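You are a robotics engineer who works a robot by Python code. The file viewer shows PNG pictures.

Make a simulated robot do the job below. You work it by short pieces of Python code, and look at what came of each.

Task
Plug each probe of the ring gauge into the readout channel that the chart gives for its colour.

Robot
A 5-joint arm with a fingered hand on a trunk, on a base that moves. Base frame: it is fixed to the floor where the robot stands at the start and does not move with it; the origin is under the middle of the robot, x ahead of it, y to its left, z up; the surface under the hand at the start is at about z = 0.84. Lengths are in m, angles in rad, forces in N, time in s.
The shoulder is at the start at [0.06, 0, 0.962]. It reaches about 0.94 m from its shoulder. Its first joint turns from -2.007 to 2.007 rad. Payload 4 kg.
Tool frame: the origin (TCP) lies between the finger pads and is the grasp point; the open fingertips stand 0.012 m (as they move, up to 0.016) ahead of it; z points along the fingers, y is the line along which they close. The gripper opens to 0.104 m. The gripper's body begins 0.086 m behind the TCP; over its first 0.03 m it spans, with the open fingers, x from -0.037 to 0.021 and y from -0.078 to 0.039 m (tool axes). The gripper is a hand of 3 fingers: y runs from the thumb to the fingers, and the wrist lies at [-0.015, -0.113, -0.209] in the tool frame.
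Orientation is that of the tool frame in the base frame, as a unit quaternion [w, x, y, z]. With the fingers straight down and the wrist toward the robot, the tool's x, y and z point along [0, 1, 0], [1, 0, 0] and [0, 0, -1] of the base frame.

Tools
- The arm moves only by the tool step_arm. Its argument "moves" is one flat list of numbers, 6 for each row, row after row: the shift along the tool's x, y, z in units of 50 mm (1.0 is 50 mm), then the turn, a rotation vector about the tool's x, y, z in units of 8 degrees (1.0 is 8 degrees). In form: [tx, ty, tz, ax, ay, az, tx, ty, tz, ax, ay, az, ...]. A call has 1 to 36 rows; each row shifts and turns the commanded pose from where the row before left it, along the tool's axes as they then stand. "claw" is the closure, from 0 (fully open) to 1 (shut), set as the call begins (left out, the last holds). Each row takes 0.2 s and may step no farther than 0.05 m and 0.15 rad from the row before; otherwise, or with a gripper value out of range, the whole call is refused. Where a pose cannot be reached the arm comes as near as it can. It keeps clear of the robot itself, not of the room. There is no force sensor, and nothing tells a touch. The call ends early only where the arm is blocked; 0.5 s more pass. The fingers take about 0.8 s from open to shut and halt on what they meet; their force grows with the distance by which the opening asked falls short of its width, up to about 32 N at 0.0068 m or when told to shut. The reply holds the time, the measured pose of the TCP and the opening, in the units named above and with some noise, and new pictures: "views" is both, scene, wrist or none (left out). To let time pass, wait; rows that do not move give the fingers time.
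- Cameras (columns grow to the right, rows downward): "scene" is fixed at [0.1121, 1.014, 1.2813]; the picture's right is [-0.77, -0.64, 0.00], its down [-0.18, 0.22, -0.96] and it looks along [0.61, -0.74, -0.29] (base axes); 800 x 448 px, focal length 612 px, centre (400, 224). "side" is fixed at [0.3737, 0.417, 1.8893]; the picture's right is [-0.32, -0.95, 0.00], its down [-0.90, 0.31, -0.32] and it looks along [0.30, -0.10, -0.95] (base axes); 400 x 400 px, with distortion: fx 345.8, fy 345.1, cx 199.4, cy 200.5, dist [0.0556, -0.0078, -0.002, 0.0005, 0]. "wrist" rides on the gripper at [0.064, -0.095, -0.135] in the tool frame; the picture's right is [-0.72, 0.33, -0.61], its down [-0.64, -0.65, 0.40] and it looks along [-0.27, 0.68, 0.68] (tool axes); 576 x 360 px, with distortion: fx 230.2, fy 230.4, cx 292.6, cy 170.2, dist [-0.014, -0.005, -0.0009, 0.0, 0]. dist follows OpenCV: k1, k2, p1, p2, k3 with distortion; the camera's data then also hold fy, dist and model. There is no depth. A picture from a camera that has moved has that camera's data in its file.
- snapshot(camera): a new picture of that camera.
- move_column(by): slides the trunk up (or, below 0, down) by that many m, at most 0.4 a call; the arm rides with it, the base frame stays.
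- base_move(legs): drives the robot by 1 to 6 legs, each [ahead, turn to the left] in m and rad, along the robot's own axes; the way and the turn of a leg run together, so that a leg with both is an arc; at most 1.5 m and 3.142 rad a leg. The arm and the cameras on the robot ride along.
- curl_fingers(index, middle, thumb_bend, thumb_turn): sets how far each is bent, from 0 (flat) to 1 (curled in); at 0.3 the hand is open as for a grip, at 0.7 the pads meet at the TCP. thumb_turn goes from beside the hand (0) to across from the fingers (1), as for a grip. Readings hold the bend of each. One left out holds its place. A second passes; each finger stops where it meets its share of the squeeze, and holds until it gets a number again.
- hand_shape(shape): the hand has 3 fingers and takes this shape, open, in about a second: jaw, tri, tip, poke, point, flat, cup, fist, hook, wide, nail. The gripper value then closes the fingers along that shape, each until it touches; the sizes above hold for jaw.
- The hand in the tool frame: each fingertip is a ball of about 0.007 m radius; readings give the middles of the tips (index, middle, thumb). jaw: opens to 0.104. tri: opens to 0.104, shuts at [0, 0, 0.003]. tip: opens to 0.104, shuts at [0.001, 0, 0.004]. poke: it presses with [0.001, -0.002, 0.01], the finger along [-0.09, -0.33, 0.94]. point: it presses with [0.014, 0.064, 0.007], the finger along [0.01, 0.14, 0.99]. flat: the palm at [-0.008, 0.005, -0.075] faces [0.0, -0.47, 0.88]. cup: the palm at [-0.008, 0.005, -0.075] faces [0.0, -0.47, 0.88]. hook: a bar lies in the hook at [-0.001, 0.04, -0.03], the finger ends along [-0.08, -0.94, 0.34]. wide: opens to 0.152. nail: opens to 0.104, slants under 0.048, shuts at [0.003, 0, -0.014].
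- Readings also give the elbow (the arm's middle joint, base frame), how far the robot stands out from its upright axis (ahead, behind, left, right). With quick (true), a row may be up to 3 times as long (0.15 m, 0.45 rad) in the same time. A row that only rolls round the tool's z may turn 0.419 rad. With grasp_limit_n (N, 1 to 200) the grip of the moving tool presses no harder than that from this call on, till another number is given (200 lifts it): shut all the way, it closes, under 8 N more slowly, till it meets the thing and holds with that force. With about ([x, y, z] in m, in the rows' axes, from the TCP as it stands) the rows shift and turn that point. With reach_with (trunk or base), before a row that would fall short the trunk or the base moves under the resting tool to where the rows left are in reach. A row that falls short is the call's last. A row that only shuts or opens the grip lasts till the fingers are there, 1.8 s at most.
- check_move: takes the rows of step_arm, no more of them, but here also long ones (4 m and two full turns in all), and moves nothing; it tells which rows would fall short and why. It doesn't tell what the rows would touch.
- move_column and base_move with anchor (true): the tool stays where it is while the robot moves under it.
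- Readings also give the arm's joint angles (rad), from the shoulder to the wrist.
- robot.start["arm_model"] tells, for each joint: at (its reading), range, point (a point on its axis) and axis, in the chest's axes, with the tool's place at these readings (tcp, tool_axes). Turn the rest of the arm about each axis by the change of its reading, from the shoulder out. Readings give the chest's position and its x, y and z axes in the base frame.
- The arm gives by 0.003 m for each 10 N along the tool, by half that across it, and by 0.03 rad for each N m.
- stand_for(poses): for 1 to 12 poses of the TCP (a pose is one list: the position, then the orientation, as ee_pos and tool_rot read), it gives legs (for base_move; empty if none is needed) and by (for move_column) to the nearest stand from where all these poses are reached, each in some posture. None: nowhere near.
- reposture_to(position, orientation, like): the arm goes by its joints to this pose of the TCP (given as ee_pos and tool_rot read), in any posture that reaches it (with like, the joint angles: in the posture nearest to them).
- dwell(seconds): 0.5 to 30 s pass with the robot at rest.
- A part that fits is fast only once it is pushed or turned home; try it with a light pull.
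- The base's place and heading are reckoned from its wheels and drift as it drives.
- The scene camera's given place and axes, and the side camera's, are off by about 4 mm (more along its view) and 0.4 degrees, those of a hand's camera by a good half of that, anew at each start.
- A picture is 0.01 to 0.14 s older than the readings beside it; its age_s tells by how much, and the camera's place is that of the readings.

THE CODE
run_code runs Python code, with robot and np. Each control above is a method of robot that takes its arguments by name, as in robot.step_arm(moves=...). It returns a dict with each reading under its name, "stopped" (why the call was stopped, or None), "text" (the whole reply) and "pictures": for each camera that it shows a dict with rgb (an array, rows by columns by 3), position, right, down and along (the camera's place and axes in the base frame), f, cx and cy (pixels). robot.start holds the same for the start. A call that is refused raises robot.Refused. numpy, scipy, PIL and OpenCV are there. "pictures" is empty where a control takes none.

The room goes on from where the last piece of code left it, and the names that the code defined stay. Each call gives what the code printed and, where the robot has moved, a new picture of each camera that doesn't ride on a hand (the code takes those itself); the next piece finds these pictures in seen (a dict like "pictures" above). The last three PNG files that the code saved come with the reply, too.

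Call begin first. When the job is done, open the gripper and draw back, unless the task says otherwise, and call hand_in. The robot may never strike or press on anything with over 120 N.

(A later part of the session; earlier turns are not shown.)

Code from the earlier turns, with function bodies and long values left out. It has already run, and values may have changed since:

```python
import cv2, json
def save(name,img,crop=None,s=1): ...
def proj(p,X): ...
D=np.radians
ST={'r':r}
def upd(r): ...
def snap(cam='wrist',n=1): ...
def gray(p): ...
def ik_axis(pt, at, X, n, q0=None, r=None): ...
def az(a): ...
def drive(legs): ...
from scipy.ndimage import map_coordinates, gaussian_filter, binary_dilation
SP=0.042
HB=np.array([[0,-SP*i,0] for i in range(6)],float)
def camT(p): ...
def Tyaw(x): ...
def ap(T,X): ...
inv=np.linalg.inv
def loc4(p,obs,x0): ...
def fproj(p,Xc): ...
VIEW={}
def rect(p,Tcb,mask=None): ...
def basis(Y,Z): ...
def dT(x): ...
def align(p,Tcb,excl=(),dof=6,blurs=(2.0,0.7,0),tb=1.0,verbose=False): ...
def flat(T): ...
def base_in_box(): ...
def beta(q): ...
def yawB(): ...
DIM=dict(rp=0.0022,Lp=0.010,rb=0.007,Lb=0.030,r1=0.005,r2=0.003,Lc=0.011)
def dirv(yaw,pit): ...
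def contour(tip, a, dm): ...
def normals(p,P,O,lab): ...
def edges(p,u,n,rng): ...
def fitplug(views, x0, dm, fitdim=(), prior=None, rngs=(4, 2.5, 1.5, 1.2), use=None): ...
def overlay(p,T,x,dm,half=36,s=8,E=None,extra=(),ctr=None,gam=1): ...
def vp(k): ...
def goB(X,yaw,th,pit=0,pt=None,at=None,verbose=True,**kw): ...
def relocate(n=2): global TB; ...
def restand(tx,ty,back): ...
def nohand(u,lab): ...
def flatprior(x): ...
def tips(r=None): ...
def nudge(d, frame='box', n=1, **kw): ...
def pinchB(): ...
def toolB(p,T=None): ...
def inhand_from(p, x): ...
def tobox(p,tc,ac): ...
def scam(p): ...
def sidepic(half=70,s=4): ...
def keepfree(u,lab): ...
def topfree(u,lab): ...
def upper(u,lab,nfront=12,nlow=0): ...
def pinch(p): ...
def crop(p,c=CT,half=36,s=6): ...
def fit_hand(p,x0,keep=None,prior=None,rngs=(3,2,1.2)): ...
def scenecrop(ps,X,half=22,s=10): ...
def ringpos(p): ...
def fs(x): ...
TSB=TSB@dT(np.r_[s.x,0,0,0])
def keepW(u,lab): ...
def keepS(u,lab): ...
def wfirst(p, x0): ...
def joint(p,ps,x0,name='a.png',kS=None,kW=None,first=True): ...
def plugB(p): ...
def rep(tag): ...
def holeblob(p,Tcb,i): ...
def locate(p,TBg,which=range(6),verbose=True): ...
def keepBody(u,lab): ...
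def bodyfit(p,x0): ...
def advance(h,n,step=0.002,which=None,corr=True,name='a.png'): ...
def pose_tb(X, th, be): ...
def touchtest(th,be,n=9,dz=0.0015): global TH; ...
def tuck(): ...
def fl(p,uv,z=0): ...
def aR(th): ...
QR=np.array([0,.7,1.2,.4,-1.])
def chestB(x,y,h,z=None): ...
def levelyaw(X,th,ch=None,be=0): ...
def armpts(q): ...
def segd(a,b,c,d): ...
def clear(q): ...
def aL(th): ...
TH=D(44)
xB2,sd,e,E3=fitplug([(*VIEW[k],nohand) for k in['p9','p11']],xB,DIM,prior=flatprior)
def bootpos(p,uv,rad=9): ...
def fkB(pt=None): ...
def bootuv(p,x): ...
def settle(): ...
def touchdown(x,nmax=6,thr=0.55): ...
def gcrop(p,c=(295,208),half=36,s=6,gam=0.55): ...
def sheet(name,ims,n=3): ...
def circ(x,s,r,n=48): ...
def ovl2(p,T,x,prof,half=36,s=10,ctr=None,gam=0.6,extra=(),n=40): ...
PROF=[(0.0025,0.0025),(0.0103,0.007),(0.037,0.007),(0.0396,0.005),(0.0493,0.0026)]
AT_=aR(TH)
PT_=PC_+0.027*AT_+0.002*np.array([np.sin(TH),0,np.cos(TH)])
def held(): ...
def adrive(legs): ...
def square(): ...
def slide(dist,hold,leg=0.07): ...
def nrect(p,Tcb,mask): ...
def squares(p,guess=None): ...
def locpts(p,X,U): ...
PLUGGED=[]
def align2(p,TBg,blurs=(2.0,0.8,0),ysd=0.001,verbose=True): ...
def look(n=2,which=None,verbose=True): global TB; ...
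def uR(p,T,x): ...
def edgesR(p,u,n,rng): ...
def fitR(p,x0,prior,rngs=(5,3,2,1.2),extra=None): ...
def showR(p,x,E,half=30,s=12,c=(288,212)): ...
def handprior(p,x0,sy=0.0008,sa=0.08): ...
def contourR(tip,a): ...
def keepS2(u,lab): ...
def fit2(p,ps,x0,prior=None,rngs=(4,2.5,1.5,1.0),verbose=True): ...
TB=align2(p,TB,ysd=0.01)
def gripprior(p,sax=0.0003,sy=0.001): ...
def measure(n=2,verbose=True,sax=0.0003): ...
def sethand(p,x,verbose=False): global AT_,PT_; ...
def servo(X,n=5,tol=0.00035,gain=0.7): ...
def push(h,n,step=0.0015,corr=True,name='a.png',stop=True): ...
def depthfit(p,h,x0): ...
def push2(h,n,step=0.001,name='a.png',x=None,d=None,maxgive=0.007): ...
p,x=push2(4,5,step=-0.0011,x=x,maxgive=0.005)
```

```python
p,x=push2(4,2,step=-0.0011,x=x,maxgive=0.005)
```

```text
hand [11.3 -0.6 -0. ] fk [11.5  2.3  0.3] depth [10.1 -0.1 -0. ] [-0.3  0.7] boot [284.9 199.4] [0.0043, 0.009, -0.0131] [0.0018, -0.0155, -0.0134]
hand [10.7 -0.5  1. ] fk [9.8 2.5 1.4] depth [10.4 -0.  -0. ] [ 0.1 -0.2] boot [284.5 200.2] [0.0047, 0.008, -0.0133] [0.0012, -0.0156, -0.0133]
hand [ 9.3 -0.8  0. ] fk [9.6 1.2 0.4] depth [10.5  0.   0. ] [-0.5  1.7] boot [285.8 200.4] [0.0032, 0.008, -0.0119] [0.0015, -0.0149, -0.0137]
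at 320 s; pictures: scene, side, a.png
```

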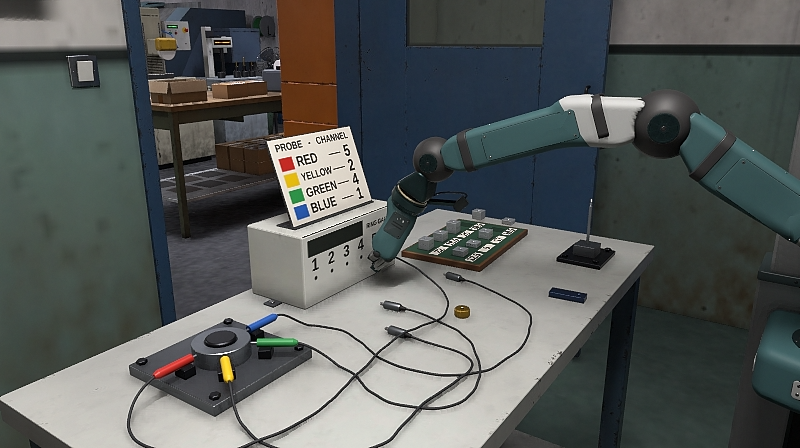

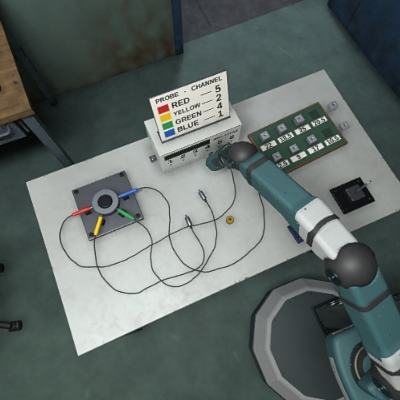

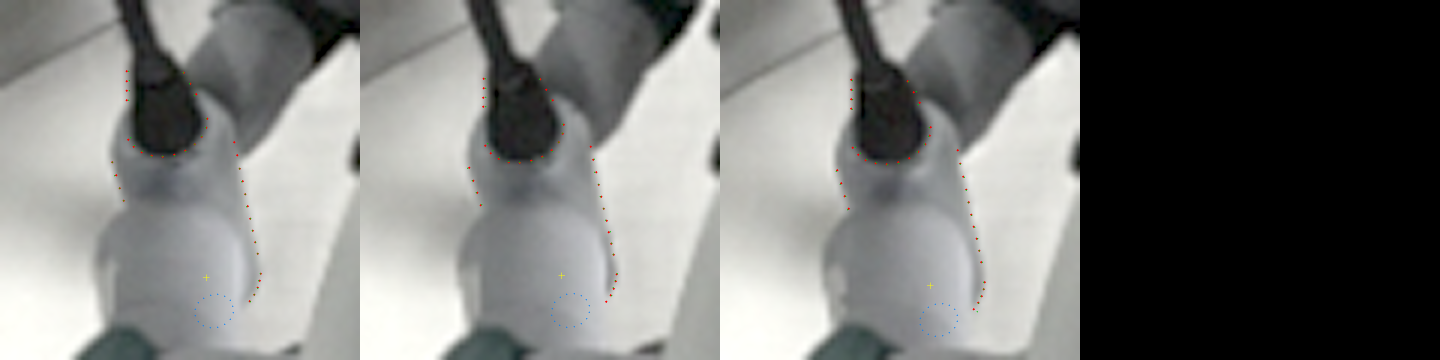

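```python
def release(h,claw=0.68):
    nudge([0.0007,0,0],pt=PT_,at=AT_)
    r=upd(robot.step_arm(moves=[0]*6,claw=claw));r=settle();print(r['fingertips'])
    p=look(1,verbose=False);T=toolB(p);y=T[:3,1];up=np.cross([1,0,0],y);up/=np.linalg.norm(up)
    off=(HB[h]-[0.016,0,0]-pinch(p))@y;print('off',off,up)
    nudge(y*off+[-0.003,0,0],pt=PT_,at=AT_);im=gcrop(snap(),half=45,s=6)
    nudge(up*0.022+[-0.006,0,0],n=4,pt=PT_,at=AT_)
    nudge([-0.04,0,0.04],n=4,pt=PT_,at=AT_);PLUGGED.append(h);return im
im=release(4)
r=goB([-0.13,-0.07,0.09],D(-8),TH);r=settle()
p=snap(n=2);ps=snap('scene',3)
xs=np.r_[HB[4]+[0.0103,0,0],0,0]
save('a.png',np.hstack([cv2.resize(im,(720,720)),ovl2(ps,TSB,xs,PROF[1:],half=18,s=20,n=16,gam=0.8)]))
save('b.png',p['rgb'],None,2.5);print(ringpos(ps))
```

```text
[[0.0024, 0.0244, -0.0144], [-0.0091, -0.0036, -0.047], [0.0022, -0.0241, -0.0151]]
off -0.005826800732928218 [-0.      0.6046  0.7965]
at [-0.1298 -0.0736  0.0886] beta 25.1 q [ 1.185  0.45   1.471  0.538 -1.485]
(array([-0.2269, -0.1023, -0.0437]), (np.float64(461.94117647058823), np.float64(311.6666666666667)), 153)
at 327 s; pictures: scene, side, a.png, b.png
```

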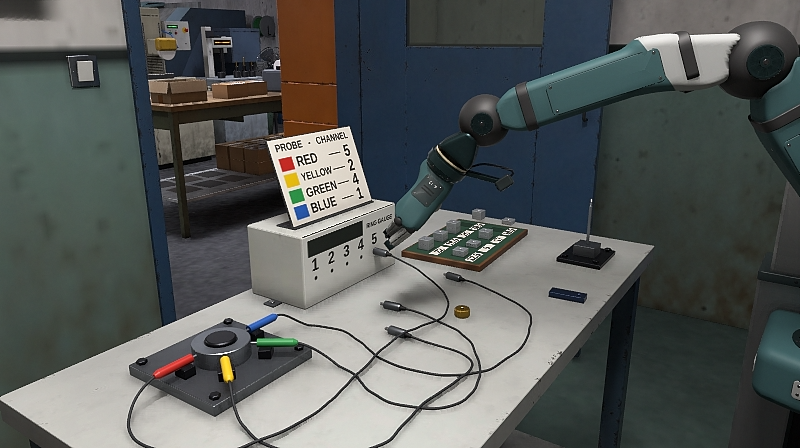

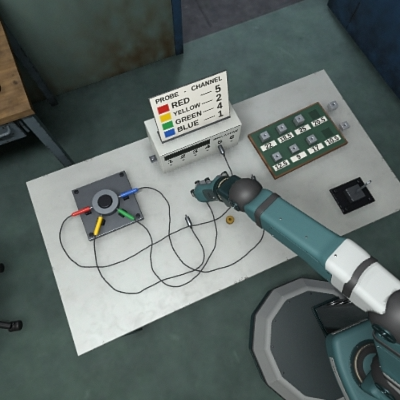

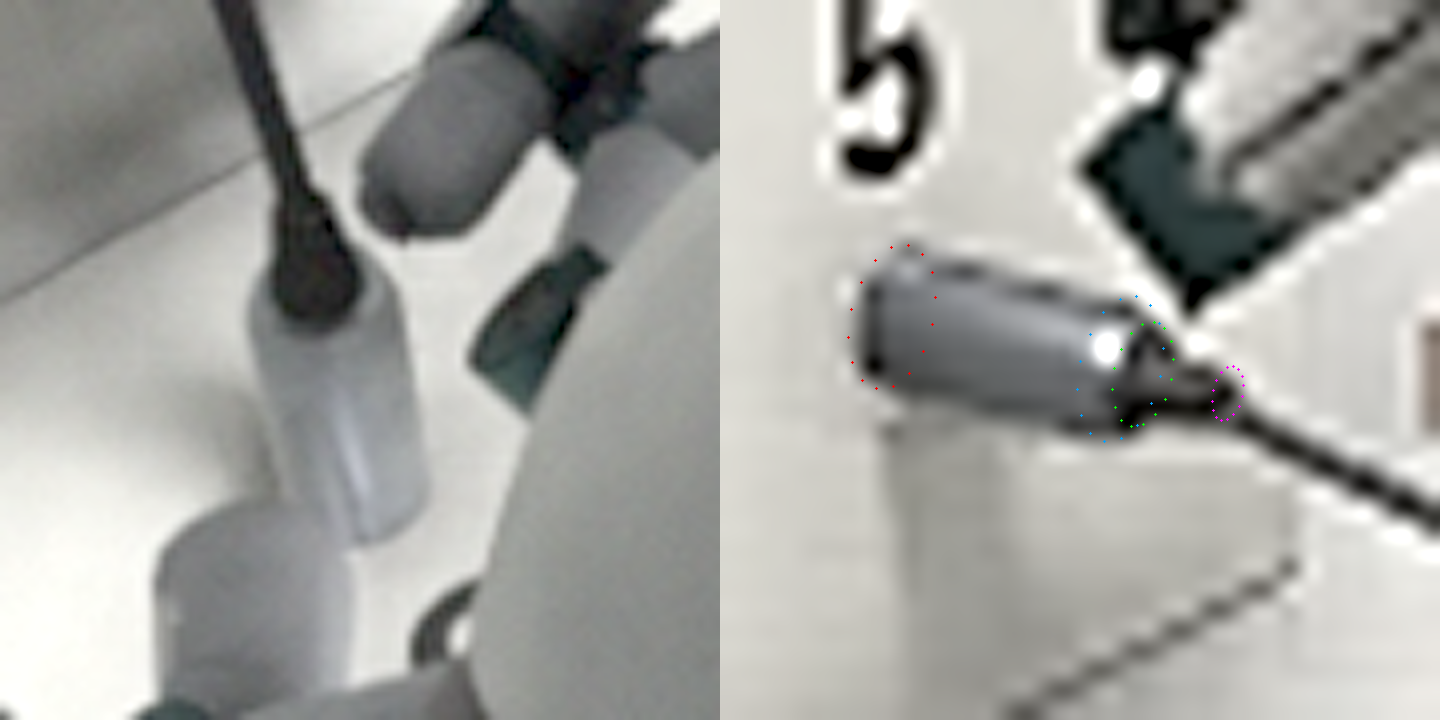

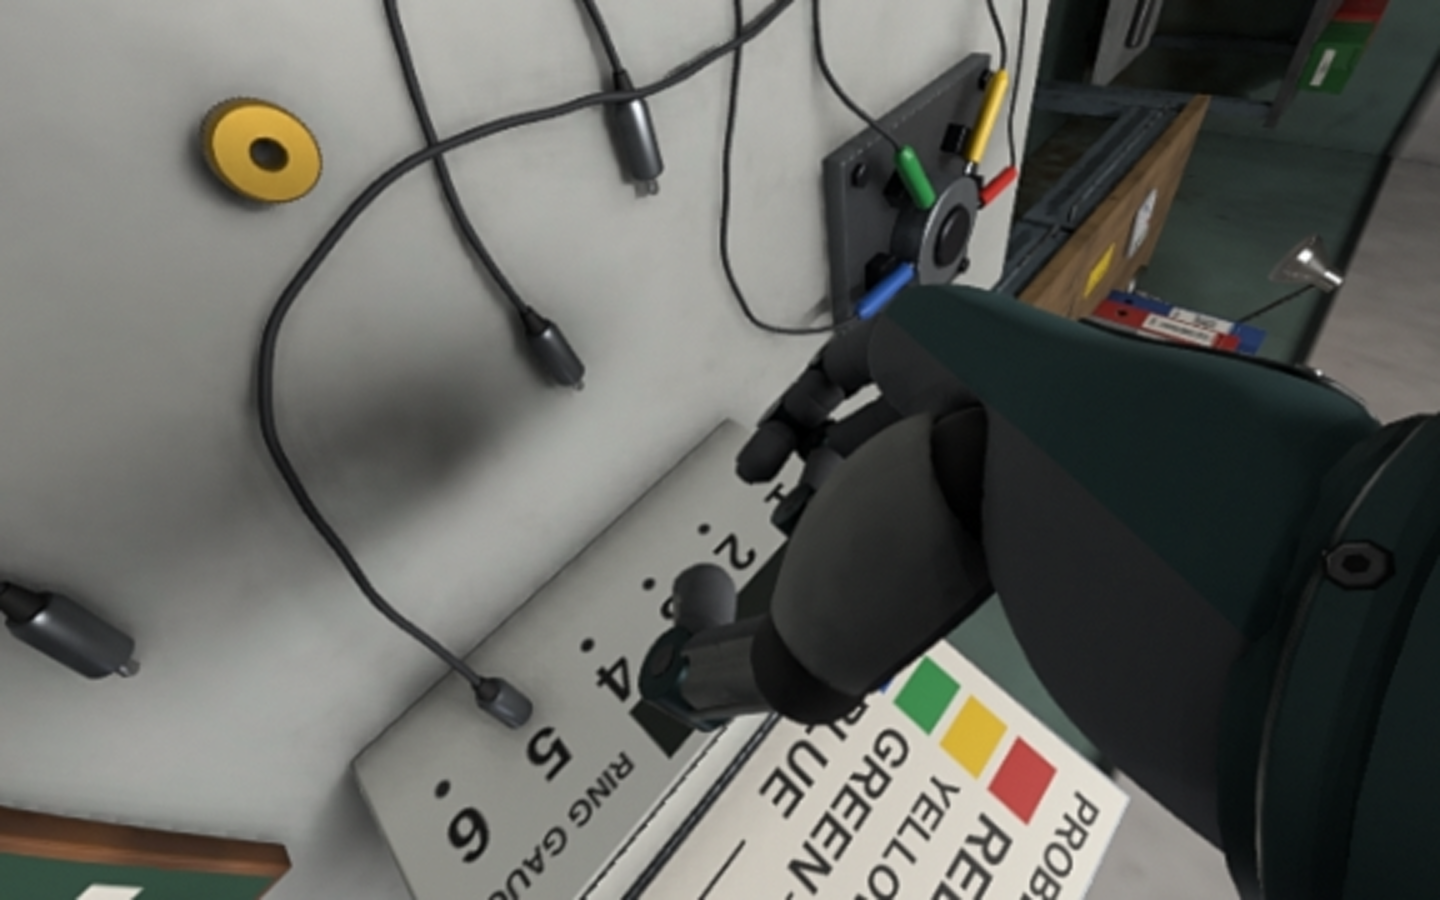

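```python
TB=align2(p,TB,ysd=0.01);VIEW['p13']=[p,inv(camT(p))@TB];print(base_in_box())
xB,sd,e,E=fitplug([(*VIEW['p13'],nohand),(*VIEW['p9'],nohand)],xB2,DIM,prior=flatprior);print(xB,e)
r=goB([-0.13,0.03,0.10],D(-8),TH)
r=drive([[-0.16,0]])
r=goB([-0.15,-0.06,0.08],D(-10),TH);r=settle()
p=snap(n=2)
def seedfix(p,holes,rad=16):
    # coarse shift search on the darkest round spots, then the template
    g=gaussian_filter(gray(p),1.2);sc_=g/np.maximum(gaussian_filter(g,6),1);best=None
    for dx in np.arange(-0.03,0.0301,0.002):
        for dy in np.arange(-0.04,0.0401,0.001):
            T=TB@Tyaw([dx,dy,0,0]);u=proj(p,ap(T,HB[holes]));v=map_coordinates(sc_,[u[:,1],u[:,0]],order=1,mode='nearest')
            if best is None or v.max()+v.mean()<best[0]: best=(v.max()+v.mean(),dx,dy)
    print('seed',best);return TB@Tyaw([best[1],best[2],0,0])
TB=seedfix(p,[1,2,3,5]);TB=align2(p,TB,ysd=0.02);TB=align2(p,TB,ysd=0.02);print(base_in_box())
im=cv2.resize(p['rgb'],None,fx=2.5,fy=2.5,interpolation=cv2.INTER_CUBIC)
for u in proj(p,ap(TB,np.vstack([HB,xB[:3]]))): cv2.circle(im,tuple(int(v) for v in (u+.5)*2.5),2,(255,255,0),-1)
save('a.png',im)
XB=xB[:3]-0.026*dirv(xB[3],0);o=levelyaw(XB,TH,be=2.5);print(np.degrees(o[0]),o[1],clear(o[2]))
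q,e=ik_axis(PT_,AT_,ap(TB,HB[3]+[0.012,0,0]),az(yawB()),QR);print(beta(q),e,q)
```

```text
align mm [-1.   -0.37  0.34] yaw 0.0015 sg 6.2 n 3808
[-0.7482 -0.3359  1.5365]
[-0.0957 -0.0527 -0.0426  0.1028  0.0049] 0.21911672265135457
at [-0.1304  0.0278  0.0995] beta 17.5 q [ 1.056  0.529  1.333  0.527 -1.318]
base [0.1998, -0.2075, 1.536] None
at [-0.1511 -0.0629  0.0803] beta 7.9 q [ 0.958  0.562  1.377  0.346 -1.141]
seed (np.float32(1.4057567), np.float64(2.7755575615628914e-17), np.float64(0.04000000000000007))
align mm [ 1.55  1.94 -0.78] yaw -0.0038 sg 50.0 n 3122
align mm [0.01 0.02 0.  ] yaw -0.0013 sg 48.6 n 3162
[-0.7555 -0.5392  1.5337]
-10.999999999999927 3.099220693602611 {'rod': np.float64(0.296), 'rodcam': np.float64(0.35), 'cam': array([-0.265, -0.122,  0.006]), 'wrist': array([-0.262, -0.135,  0.115])}
24.083068582036294 0.04176656714899974 [ 1.0543  1.3023  0.2147  0.9291 -1.4652]
at 331 s; pictures: scene, side, a.png
```

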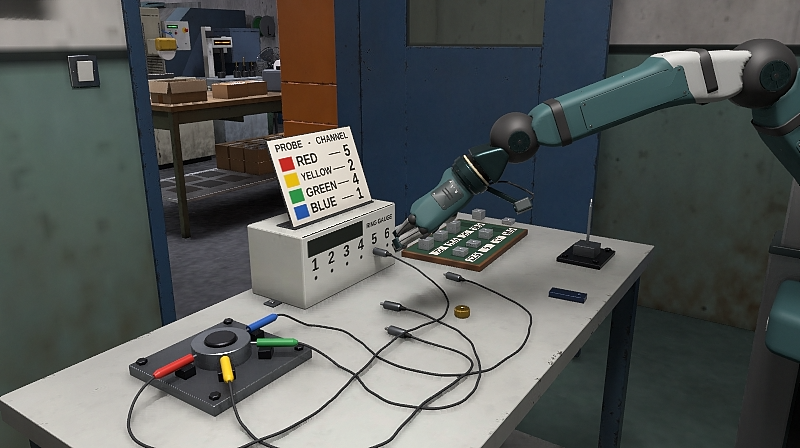

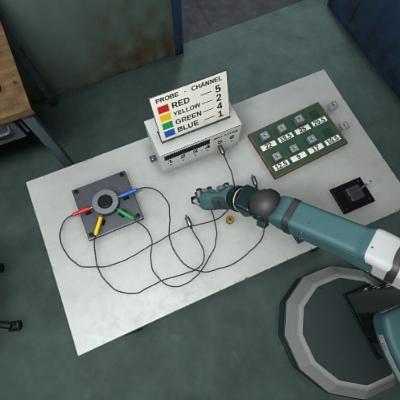

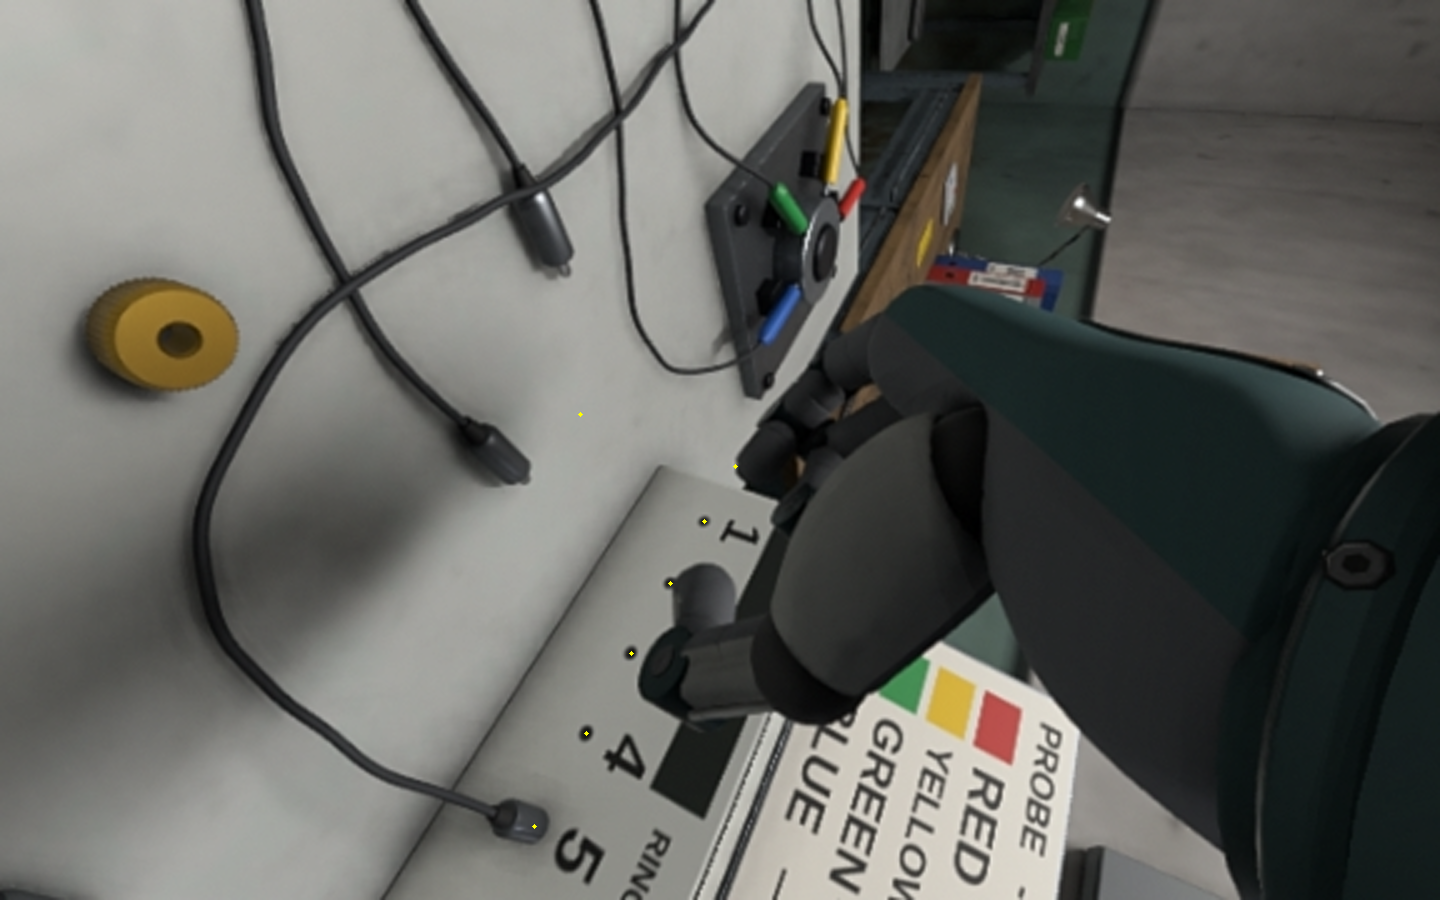

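```python
TB=TB@Tyaw([0,-SP,0,0])
import io,contextlib
_align2=align2
def align2(p,TBg,blurs=(2.0,0.8,0),ysd=0.001,verbose=True):
    b=io.StringIO()
    with contextlib.redirect_stdout(b): T=_align2(p,TBg,blurs,ysd,True)
    s=b.getvalue().strip();sg=float(s.split('sg')[1].split()[0])
    if verbose: print(s)
    assert sg<14,('poor template fit',s)
    return T
TB=align2(p,TB,ysd=0.02);print(base_in_box());VIEW['p14']=[p,inv(camT(p))@TB]
xB,sd,e,E=fitplug([(*VIEW['p13'],nohand),(*VIEW['p9'],nohand),(*VIEW['p14'],nohand)],xB,DIM,prior=flatprior);print(xB,e)
XB=xB[:3]-0.026*dirv(xB[3],0);o=levelyaw(XB,TH,be=2.5);print(np.degrees(o[0]),o[1],clear(o[2]));YB=o[0]
q,e=ik_axis(PT_,AT_,ap(TB,HB[3]+[0.012,0,0]),az(yawB()),QR);print(beta(q),e,q)
r=goB(XB+[0,0,0.06],YB,TH,claw=0.72);p=look(1)
r=goB(XB+[0,0,0.02],YB,TH,step=0.012);r=settle()
p=snap(n=2);print(pinch(p),XB,ap(toolB(p),np.array(r['fingertips'])))
save('a.png',ovl2(p,inv(camT(p))@TB,xB,PROF,half=70,s=7,ctr=(290,215),extra=proj(p,ap(TB@toolB(p),np.array(r['fingertips'])))))
```

```text
align mm [ 0.82  0.19 -0.51] yaw 0.0035 sg 6.0 n 2226
[-0.7576 -0.4947  1.5301]
[-0.0959 -0.0527 -0.0423  0.1028 -0.004 ] 0.21565146983548536
-13.99999999999993 2.9319459593609793 {'rod': np.float64(0.316), 'rodcam': np.float64(0.358), 'cam': array([-0.268, -0.114,  0.006]), 'wrist': array([-0.266, -0.128,  0.115])}
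28.040148677090585 1.0024877733383342e-05 [ 1.0998  1.2057  0.3805  0.9279 -1.5346]
at [-0.1172 -0.0561  0.0171] beta 2.9 q [ 0.981  0.71   1.344  0.169 -1.061]
align mm [-0.19 -0.03 -1.18] yaw -0.0 sg 2.9 n 788
at [-0.1233 -0.0539 -0.0244] beta 2.9 q [ 0.976  0.754  1.395  0.063 -1.051]
[-0.1229 -0.0544 -0.0233] [-0.1218 -0.0553 -0.0423] [[-0.1164 -0.0335 -0.0242]
 [-0.1371 -0.0533  0.008 ]
 [-0.1277 -0.0753 -0.0211]]
at 334 s; pictures: scene, side, a.png
```

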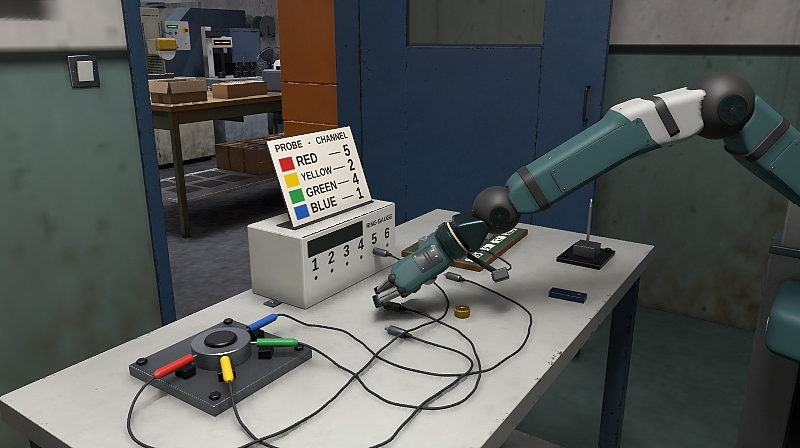

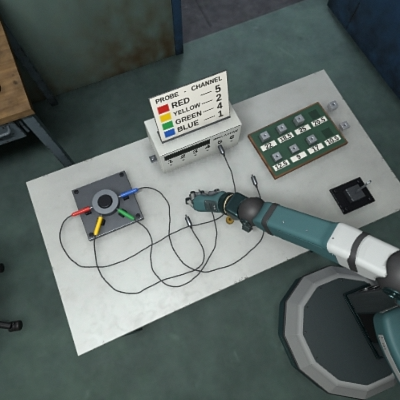

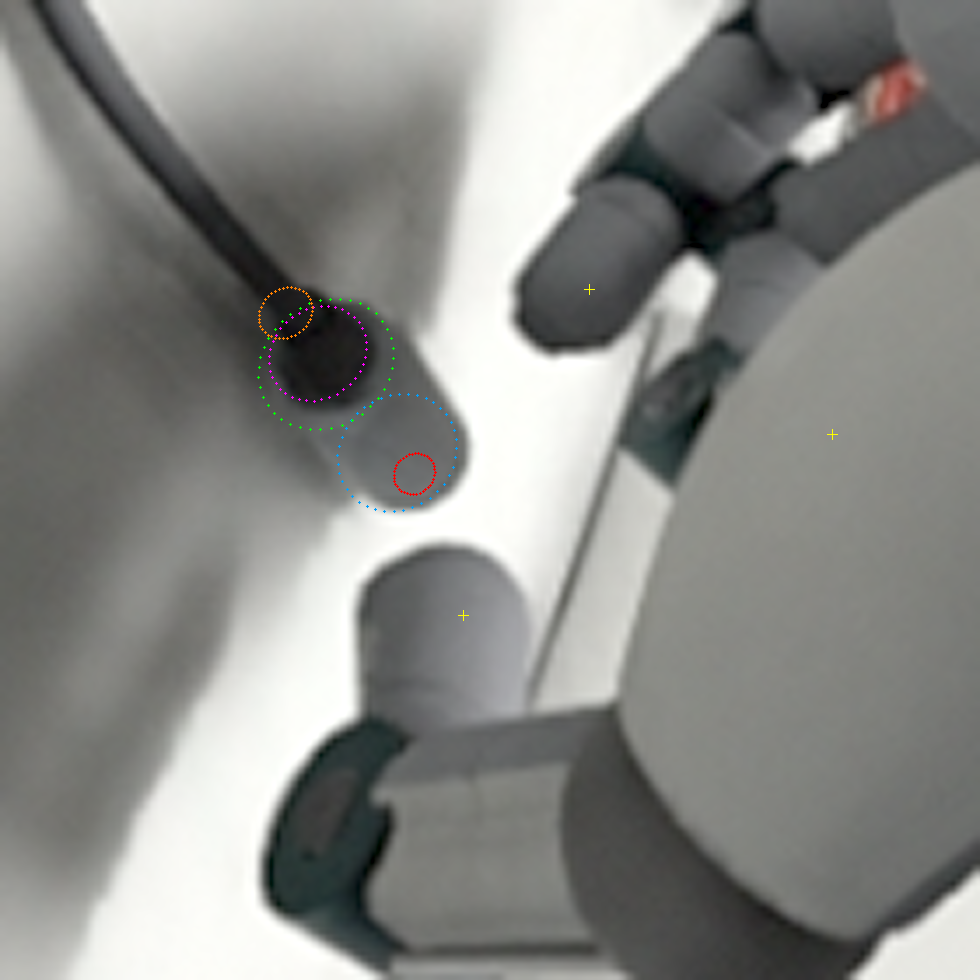

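```python
def grab(xx,X):
    p=snap();nudge([X[0]-pinch(p)[0],X[1]-pinch(p)[1],-0.0365-pinch(p)[2]],n=3);settle()
    p=touchdown(xx,10);ims=[gcrop(p,half=45,s=5)]
    nudge([0,0,0.001])
    r=upd(robot.step_arm(moves=[0]*6,claw=1.0,grasp_limit_n=5));r=upd(robot.dwell(seconds=1.2))
    ims.append(gcrop(snap(n=2),half=45,s=5));print('shut',r['fingertips'],r['gripper_width'])
    for d in ([0,0,0.003],[0,0,0.004]):
        nudge(d);r=settle();print(r['fingertips'],r['gripper_width'])
    ims.append(gcrop(snap(n=2),half=45,s=5))
    if r['gripper_width']>0.004:
        for F in (10,16):
            upd(robot.step_arm(moves=[0]*6,claw=1.0,grasp_limit_n=F));r=upd(robot.dwell(seconds=1.2));print(F,r['fingertips'],r['gripper_width'])
        ims.append(gcrop(snap(n=2),half=45,s=5))
    sheet('a.png',ims,2)
grab(xB,XB)
```

```text
0 [-122.3  -55.1  -38.1] [-121.6  -53.7  -37.2] [284.56 198.97] [0.0016, 0.0219, -0.014] [0.0014, -0.0215, -0.0155]
1 [-122.3  -55.1  -38.1] [-121.6  -53.6  -37.2] [284.58 199.05] [0.0016, 0.0219, -0.014] [0.0014, -0.0215, -0.0155]
2 [-122.5  -53.9  -38.9] [-121.5  -53.6  -38.4] [285.83 199.27] [0.0016, 0.0219, -0.014] [0.0014, -0.0215, -0.0155]
3 [-122.1  -53.7  -40.6] [-121.9  -54.   -38.3] [286.26 199.23] [0.0016, 0.0219, -0.014] [0.0014, -0.0215, -0.0155]
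4 [-122.2  -53.5  -40.7] [-122.   -53.8  -38.2] [286.44 199.93] [0.0016, 0.0219, -0.014] [0.0014, -0.0215, -0.0155]
shut [[0.0043, 0.0103, -0.0133], [-0.0073, -0.0039, -0.0567], [0.0024, -0.0129, -0.0152]] 0.0098
[[0.0029, 0.0106, -0.0143], [-0.008, -0.0033, -0.0537], [0.0035, -0.0139, -0.0149]] 0.0095
[[0.0029, 0.0106, -0.0143], [-0.008, -0.0033, -0.0537], [0.0035, -0.0139, -0.0149]] 0.0095
10 [[0.0033, 0.0095, -0.0137], [-0.0084, -0.0034, -0.0551], [0.0035, -0.0139, -0.0149]] 0.0087
16 [[0.0033, 0.0095, -0.0137], [-0.0078, -0.0019, -0.059], [0.0035, -0.0139, -0.0149]] 0.0082
at 350 s; pictures: scene, side, a.png
```

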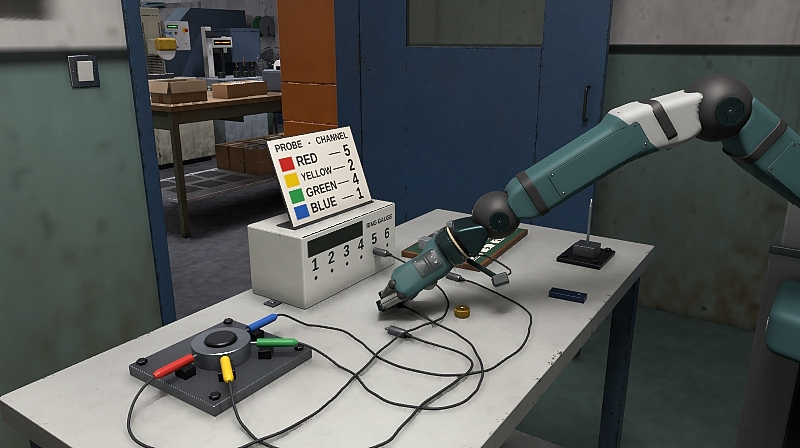

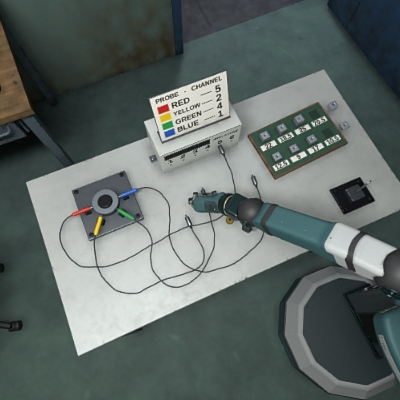

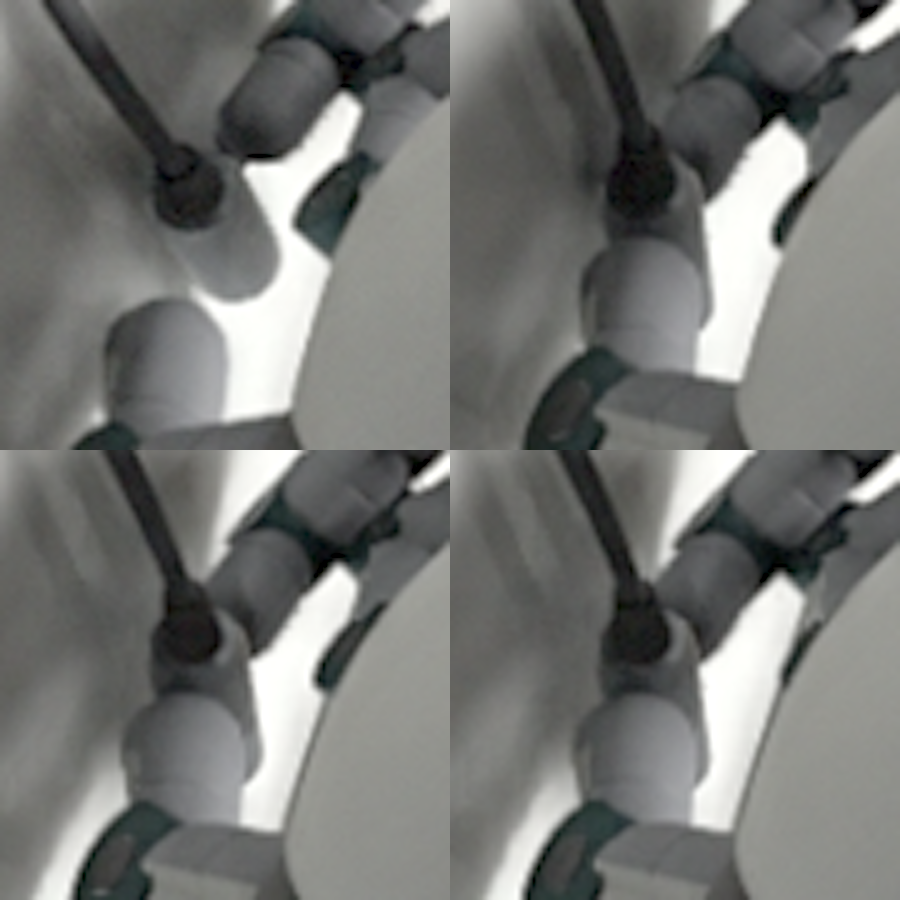

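```python
def nominal_hand():
    global PT_,AT_
    f=np.array(ST['r']['fingertips']);c=0.5*(f[0]+f[2]);AT_=aR(TH);PT_=c+0.030*AT_+0.001*np.array([np.sin(TH),0,np.cos(TH)])
nominal_hand();print(PT_,AT_)
r=nudge([0.005,0,0.02],n=4);print(r['fingertips'],r['gripper_width'])
HOLD=np.array([-0.065,-0.07,0.03])
r=goB(HOLD,0,TH,pt=PT_,at=AT_,step=0.008,astep=0.04)
r=slide(0.13,HOLD)
r=goB([-0.05,-0.06,0.03],D(40),TH,pt=PT_,at=AT_,step=0.008,astep=0.04);r=settle()
p=snap(n=3);ps=snap('scene',4)
im=cv2.resize(p['rgb'],None,fx=2.5,fy=2.5,interpolation=cv2.INTER_CUBIC)
for u in proj(p,ap(TB,HB)): cv2.circle(im,tuple(int(v) for v in (u+.5)*2.5),2,(255,255,0),-1)
save('b.png',im)
TB=align2(p,TB,blurs=(4,2,0.8,0),ysd=0.01);x0=plugB(p);print(base_in_box(),x0)
save('a.png',np.hstack([ovl2(p,inv(camT(p))@TB,x0,PROF,half=38,s=10),ovl2(ps,TSB,x0,PROF,half=19,s=20,n=16,gam=0.8)]))
```

```text
[-0.0175 -0.0022  0.0073] [-0.7193  0.      0.6947]
[[0.0033, 0.0095, -0.0137], [-0.0078, -0.0019, -0.059], [0.0035, -0.0139, -0.0149]] 0.0087
at [-0.0652 -0.073   0.0294] beta 23.0 q [ 0.998  0.827  1.023  0.59  -1.436]
base [0.1998, -0.1431, 1.539] None
[-0.757  -0.4304  1.5332] [-63.5 -37.1  28.1] [0.0033, 0.0095, -0.0137] [0.0035, -0.0139, -0.0149]
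base [0.2038, -0.0741, 1.541] None
[-0.7526 -0.3614  1.5352] [-63.7 -37.2  29. ] [0.0033, 0.0095, -0.0137] [0.0035, -0.0139, -0.0149]
at [-0.0657 -0.0684  0.0321] beta 30.7 q [ 1.148  0.646  1.319  0.532 -1.627]
at [-0.0507 -0.061   0.0271] beta 59.7 q [ 1.171  0.656  1.353  0.51  -2.503]
align mm [ 2.23 -3.01  1.91] yaw -0.005 sg 5.9 n 4616
[-0.7538 -0.3622  1.5401] [-0.0526 -0.0594  0.0252  0.7021 -0.0069]
at 365 s; pictures: scene, side, b.png, a.png
```

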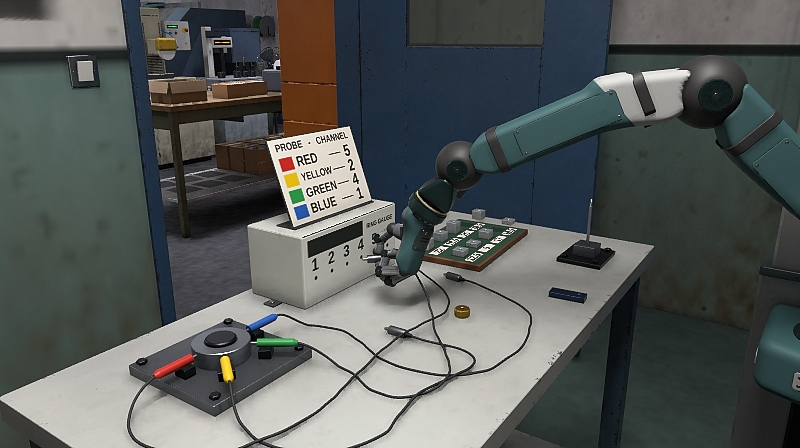

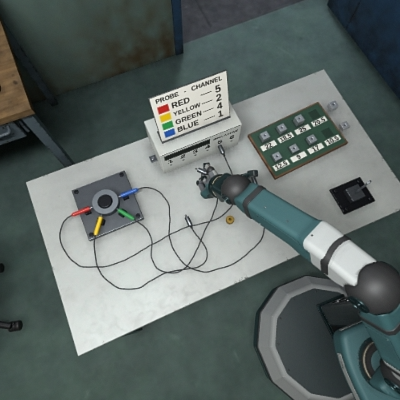

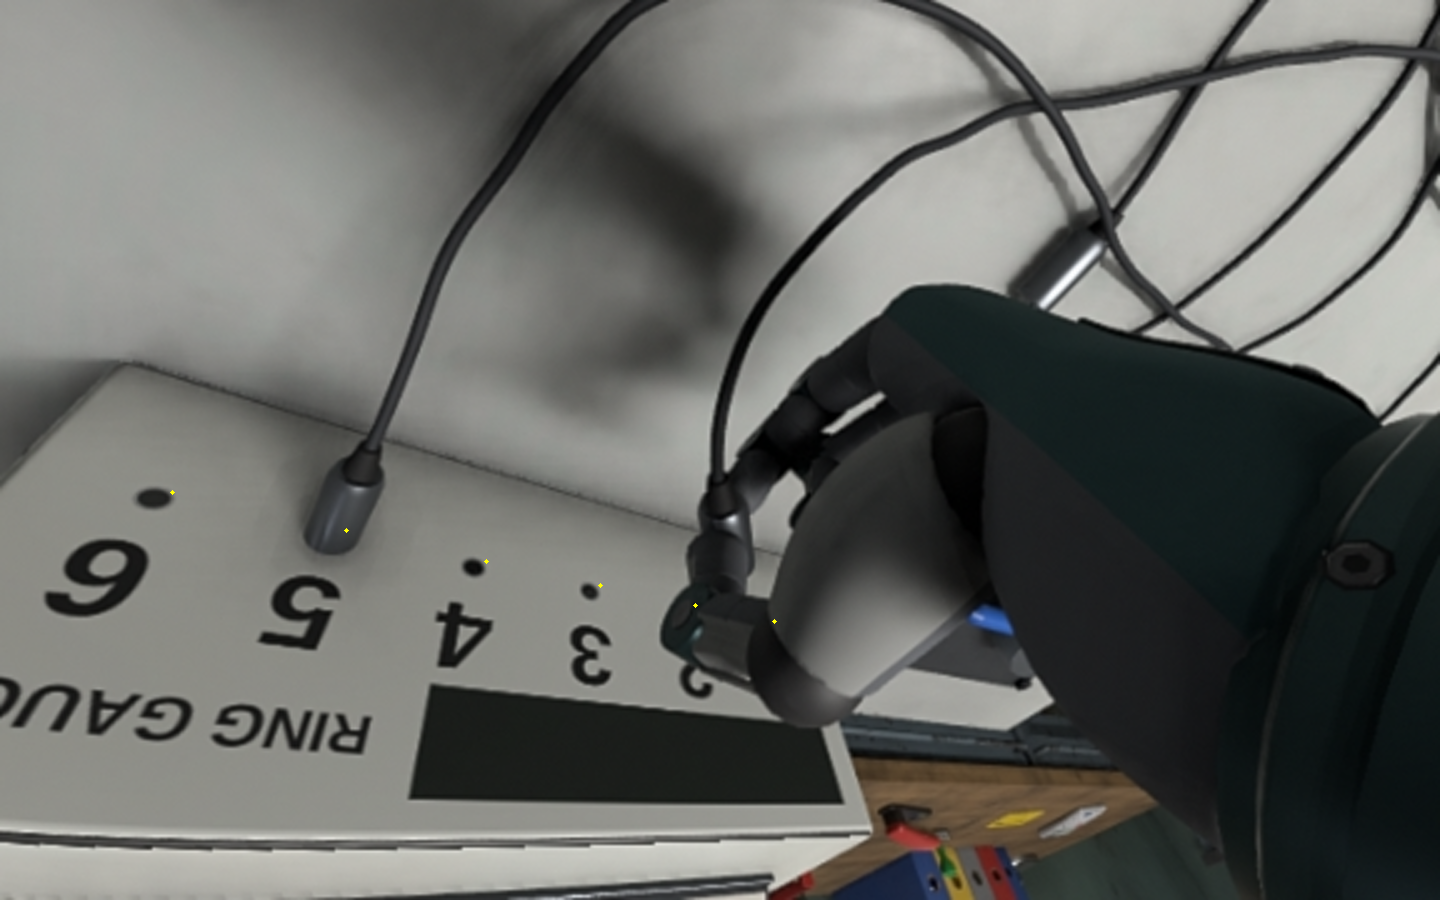

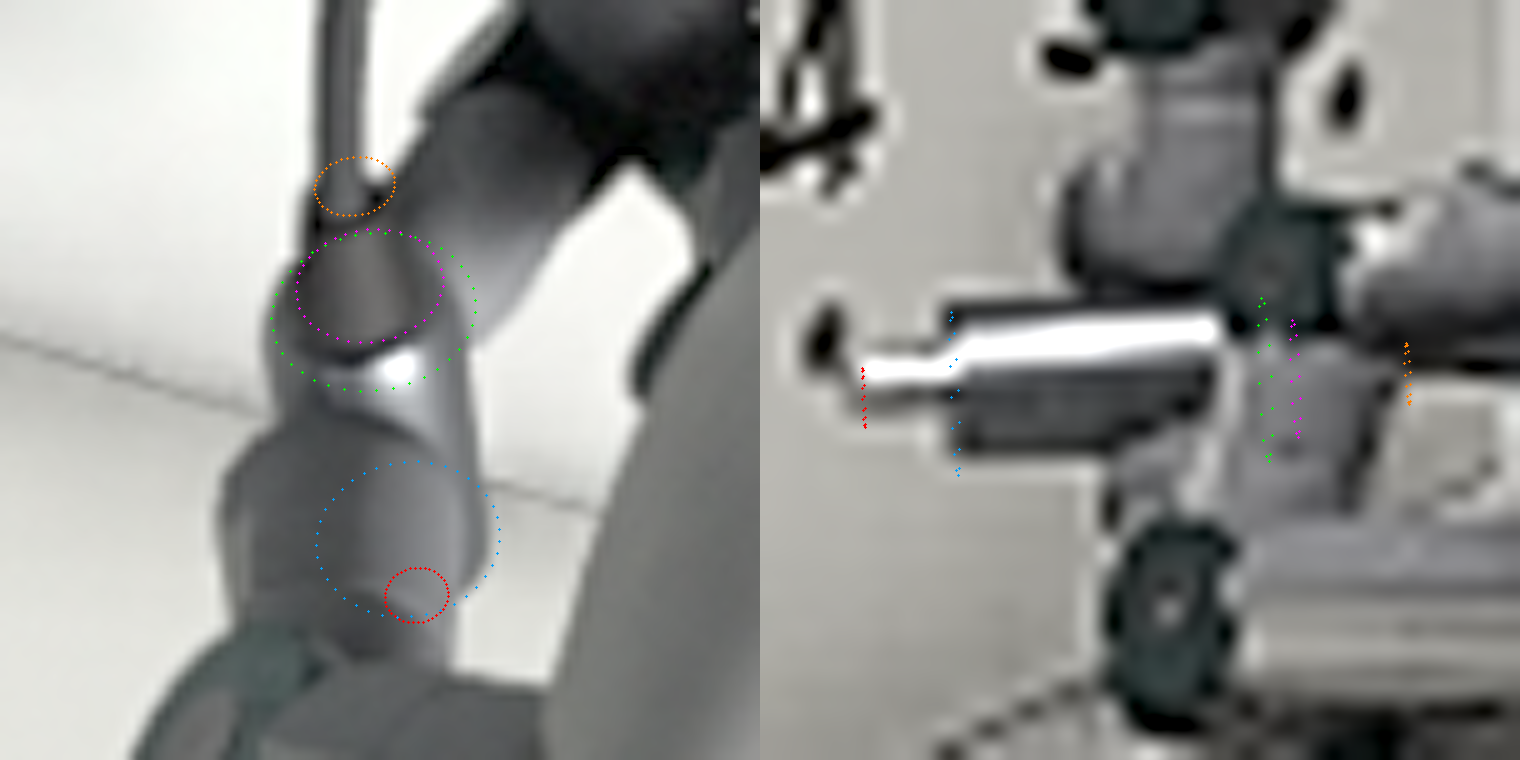

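```python
x,im=fit2(p,ps,x0);sethand(p,x,True);save('b.png',im)
GP_=PT_-0.026*AT_;GA_=AT_.copy()
r=goB(HB[3]+[-0.03,0.015,0.008],0,TH,pt=PT_,at=AT_,step=0.008,astep=0.04)
r=goB(HB[3]+[-0.014,0,0],0,TH,pt=PT_,at=AT_,step=0.008,astep=0.04)
p,x,im=servo(HB[3]+[-0.005,0,0],n=7);print(PT_,AT_,ST['r']['fingertips'])
ps=snap('scene',3);save('a.png',np.hstack([im,ovl2(ps,TSB,x,PROF[:2],half=18,s=20,n=16,gam=0.8,extra=fproj(ps,ap(TSB,HB)))]))
save('c.png',gcrop(p,(285,235),90,5))
```

```text
tip mm [-51.83 -59.71  25.05] deg [40.8 -2.9] sd [0.21 0.15 0.24] [0.3 0.6] rms 0.2
in hand [-0.0173 -0.0024  0.0081] [-0.7093  0.043   0.7036]
at [-0.0328 -0.1094  0.0083] beta 31.7 q [ 1.22   0.716  1.278  0.476 -1.684]
at [-0.0149 -0.1256  0.0021] beta 32.9 q [ 1.248  0.775  1.19   0.52  -1.705]
tip mm [ -12.63 -127.34    0.18] deg [-1.2  2. ] sd [0.31 0.34 0.32] [0.6 0.6] rms 0.11
tip mm [  -4.13 -126.03    0.13] deg [-0.4  0.2] sd [0.3  0.33 0.32] [0.6 0.6] rms 0.13
[-0.0175 -0.0029  0.0077] [-0.7287  0.0018  0.6849] [[0.0033, 0.0095, -0.0137], [-0.0078, -0.0019, -0.059], [0.0035, -0.0139, -0.0149]]
at 372 s; pictures: scene, side, b.png, a.png, c.png
```

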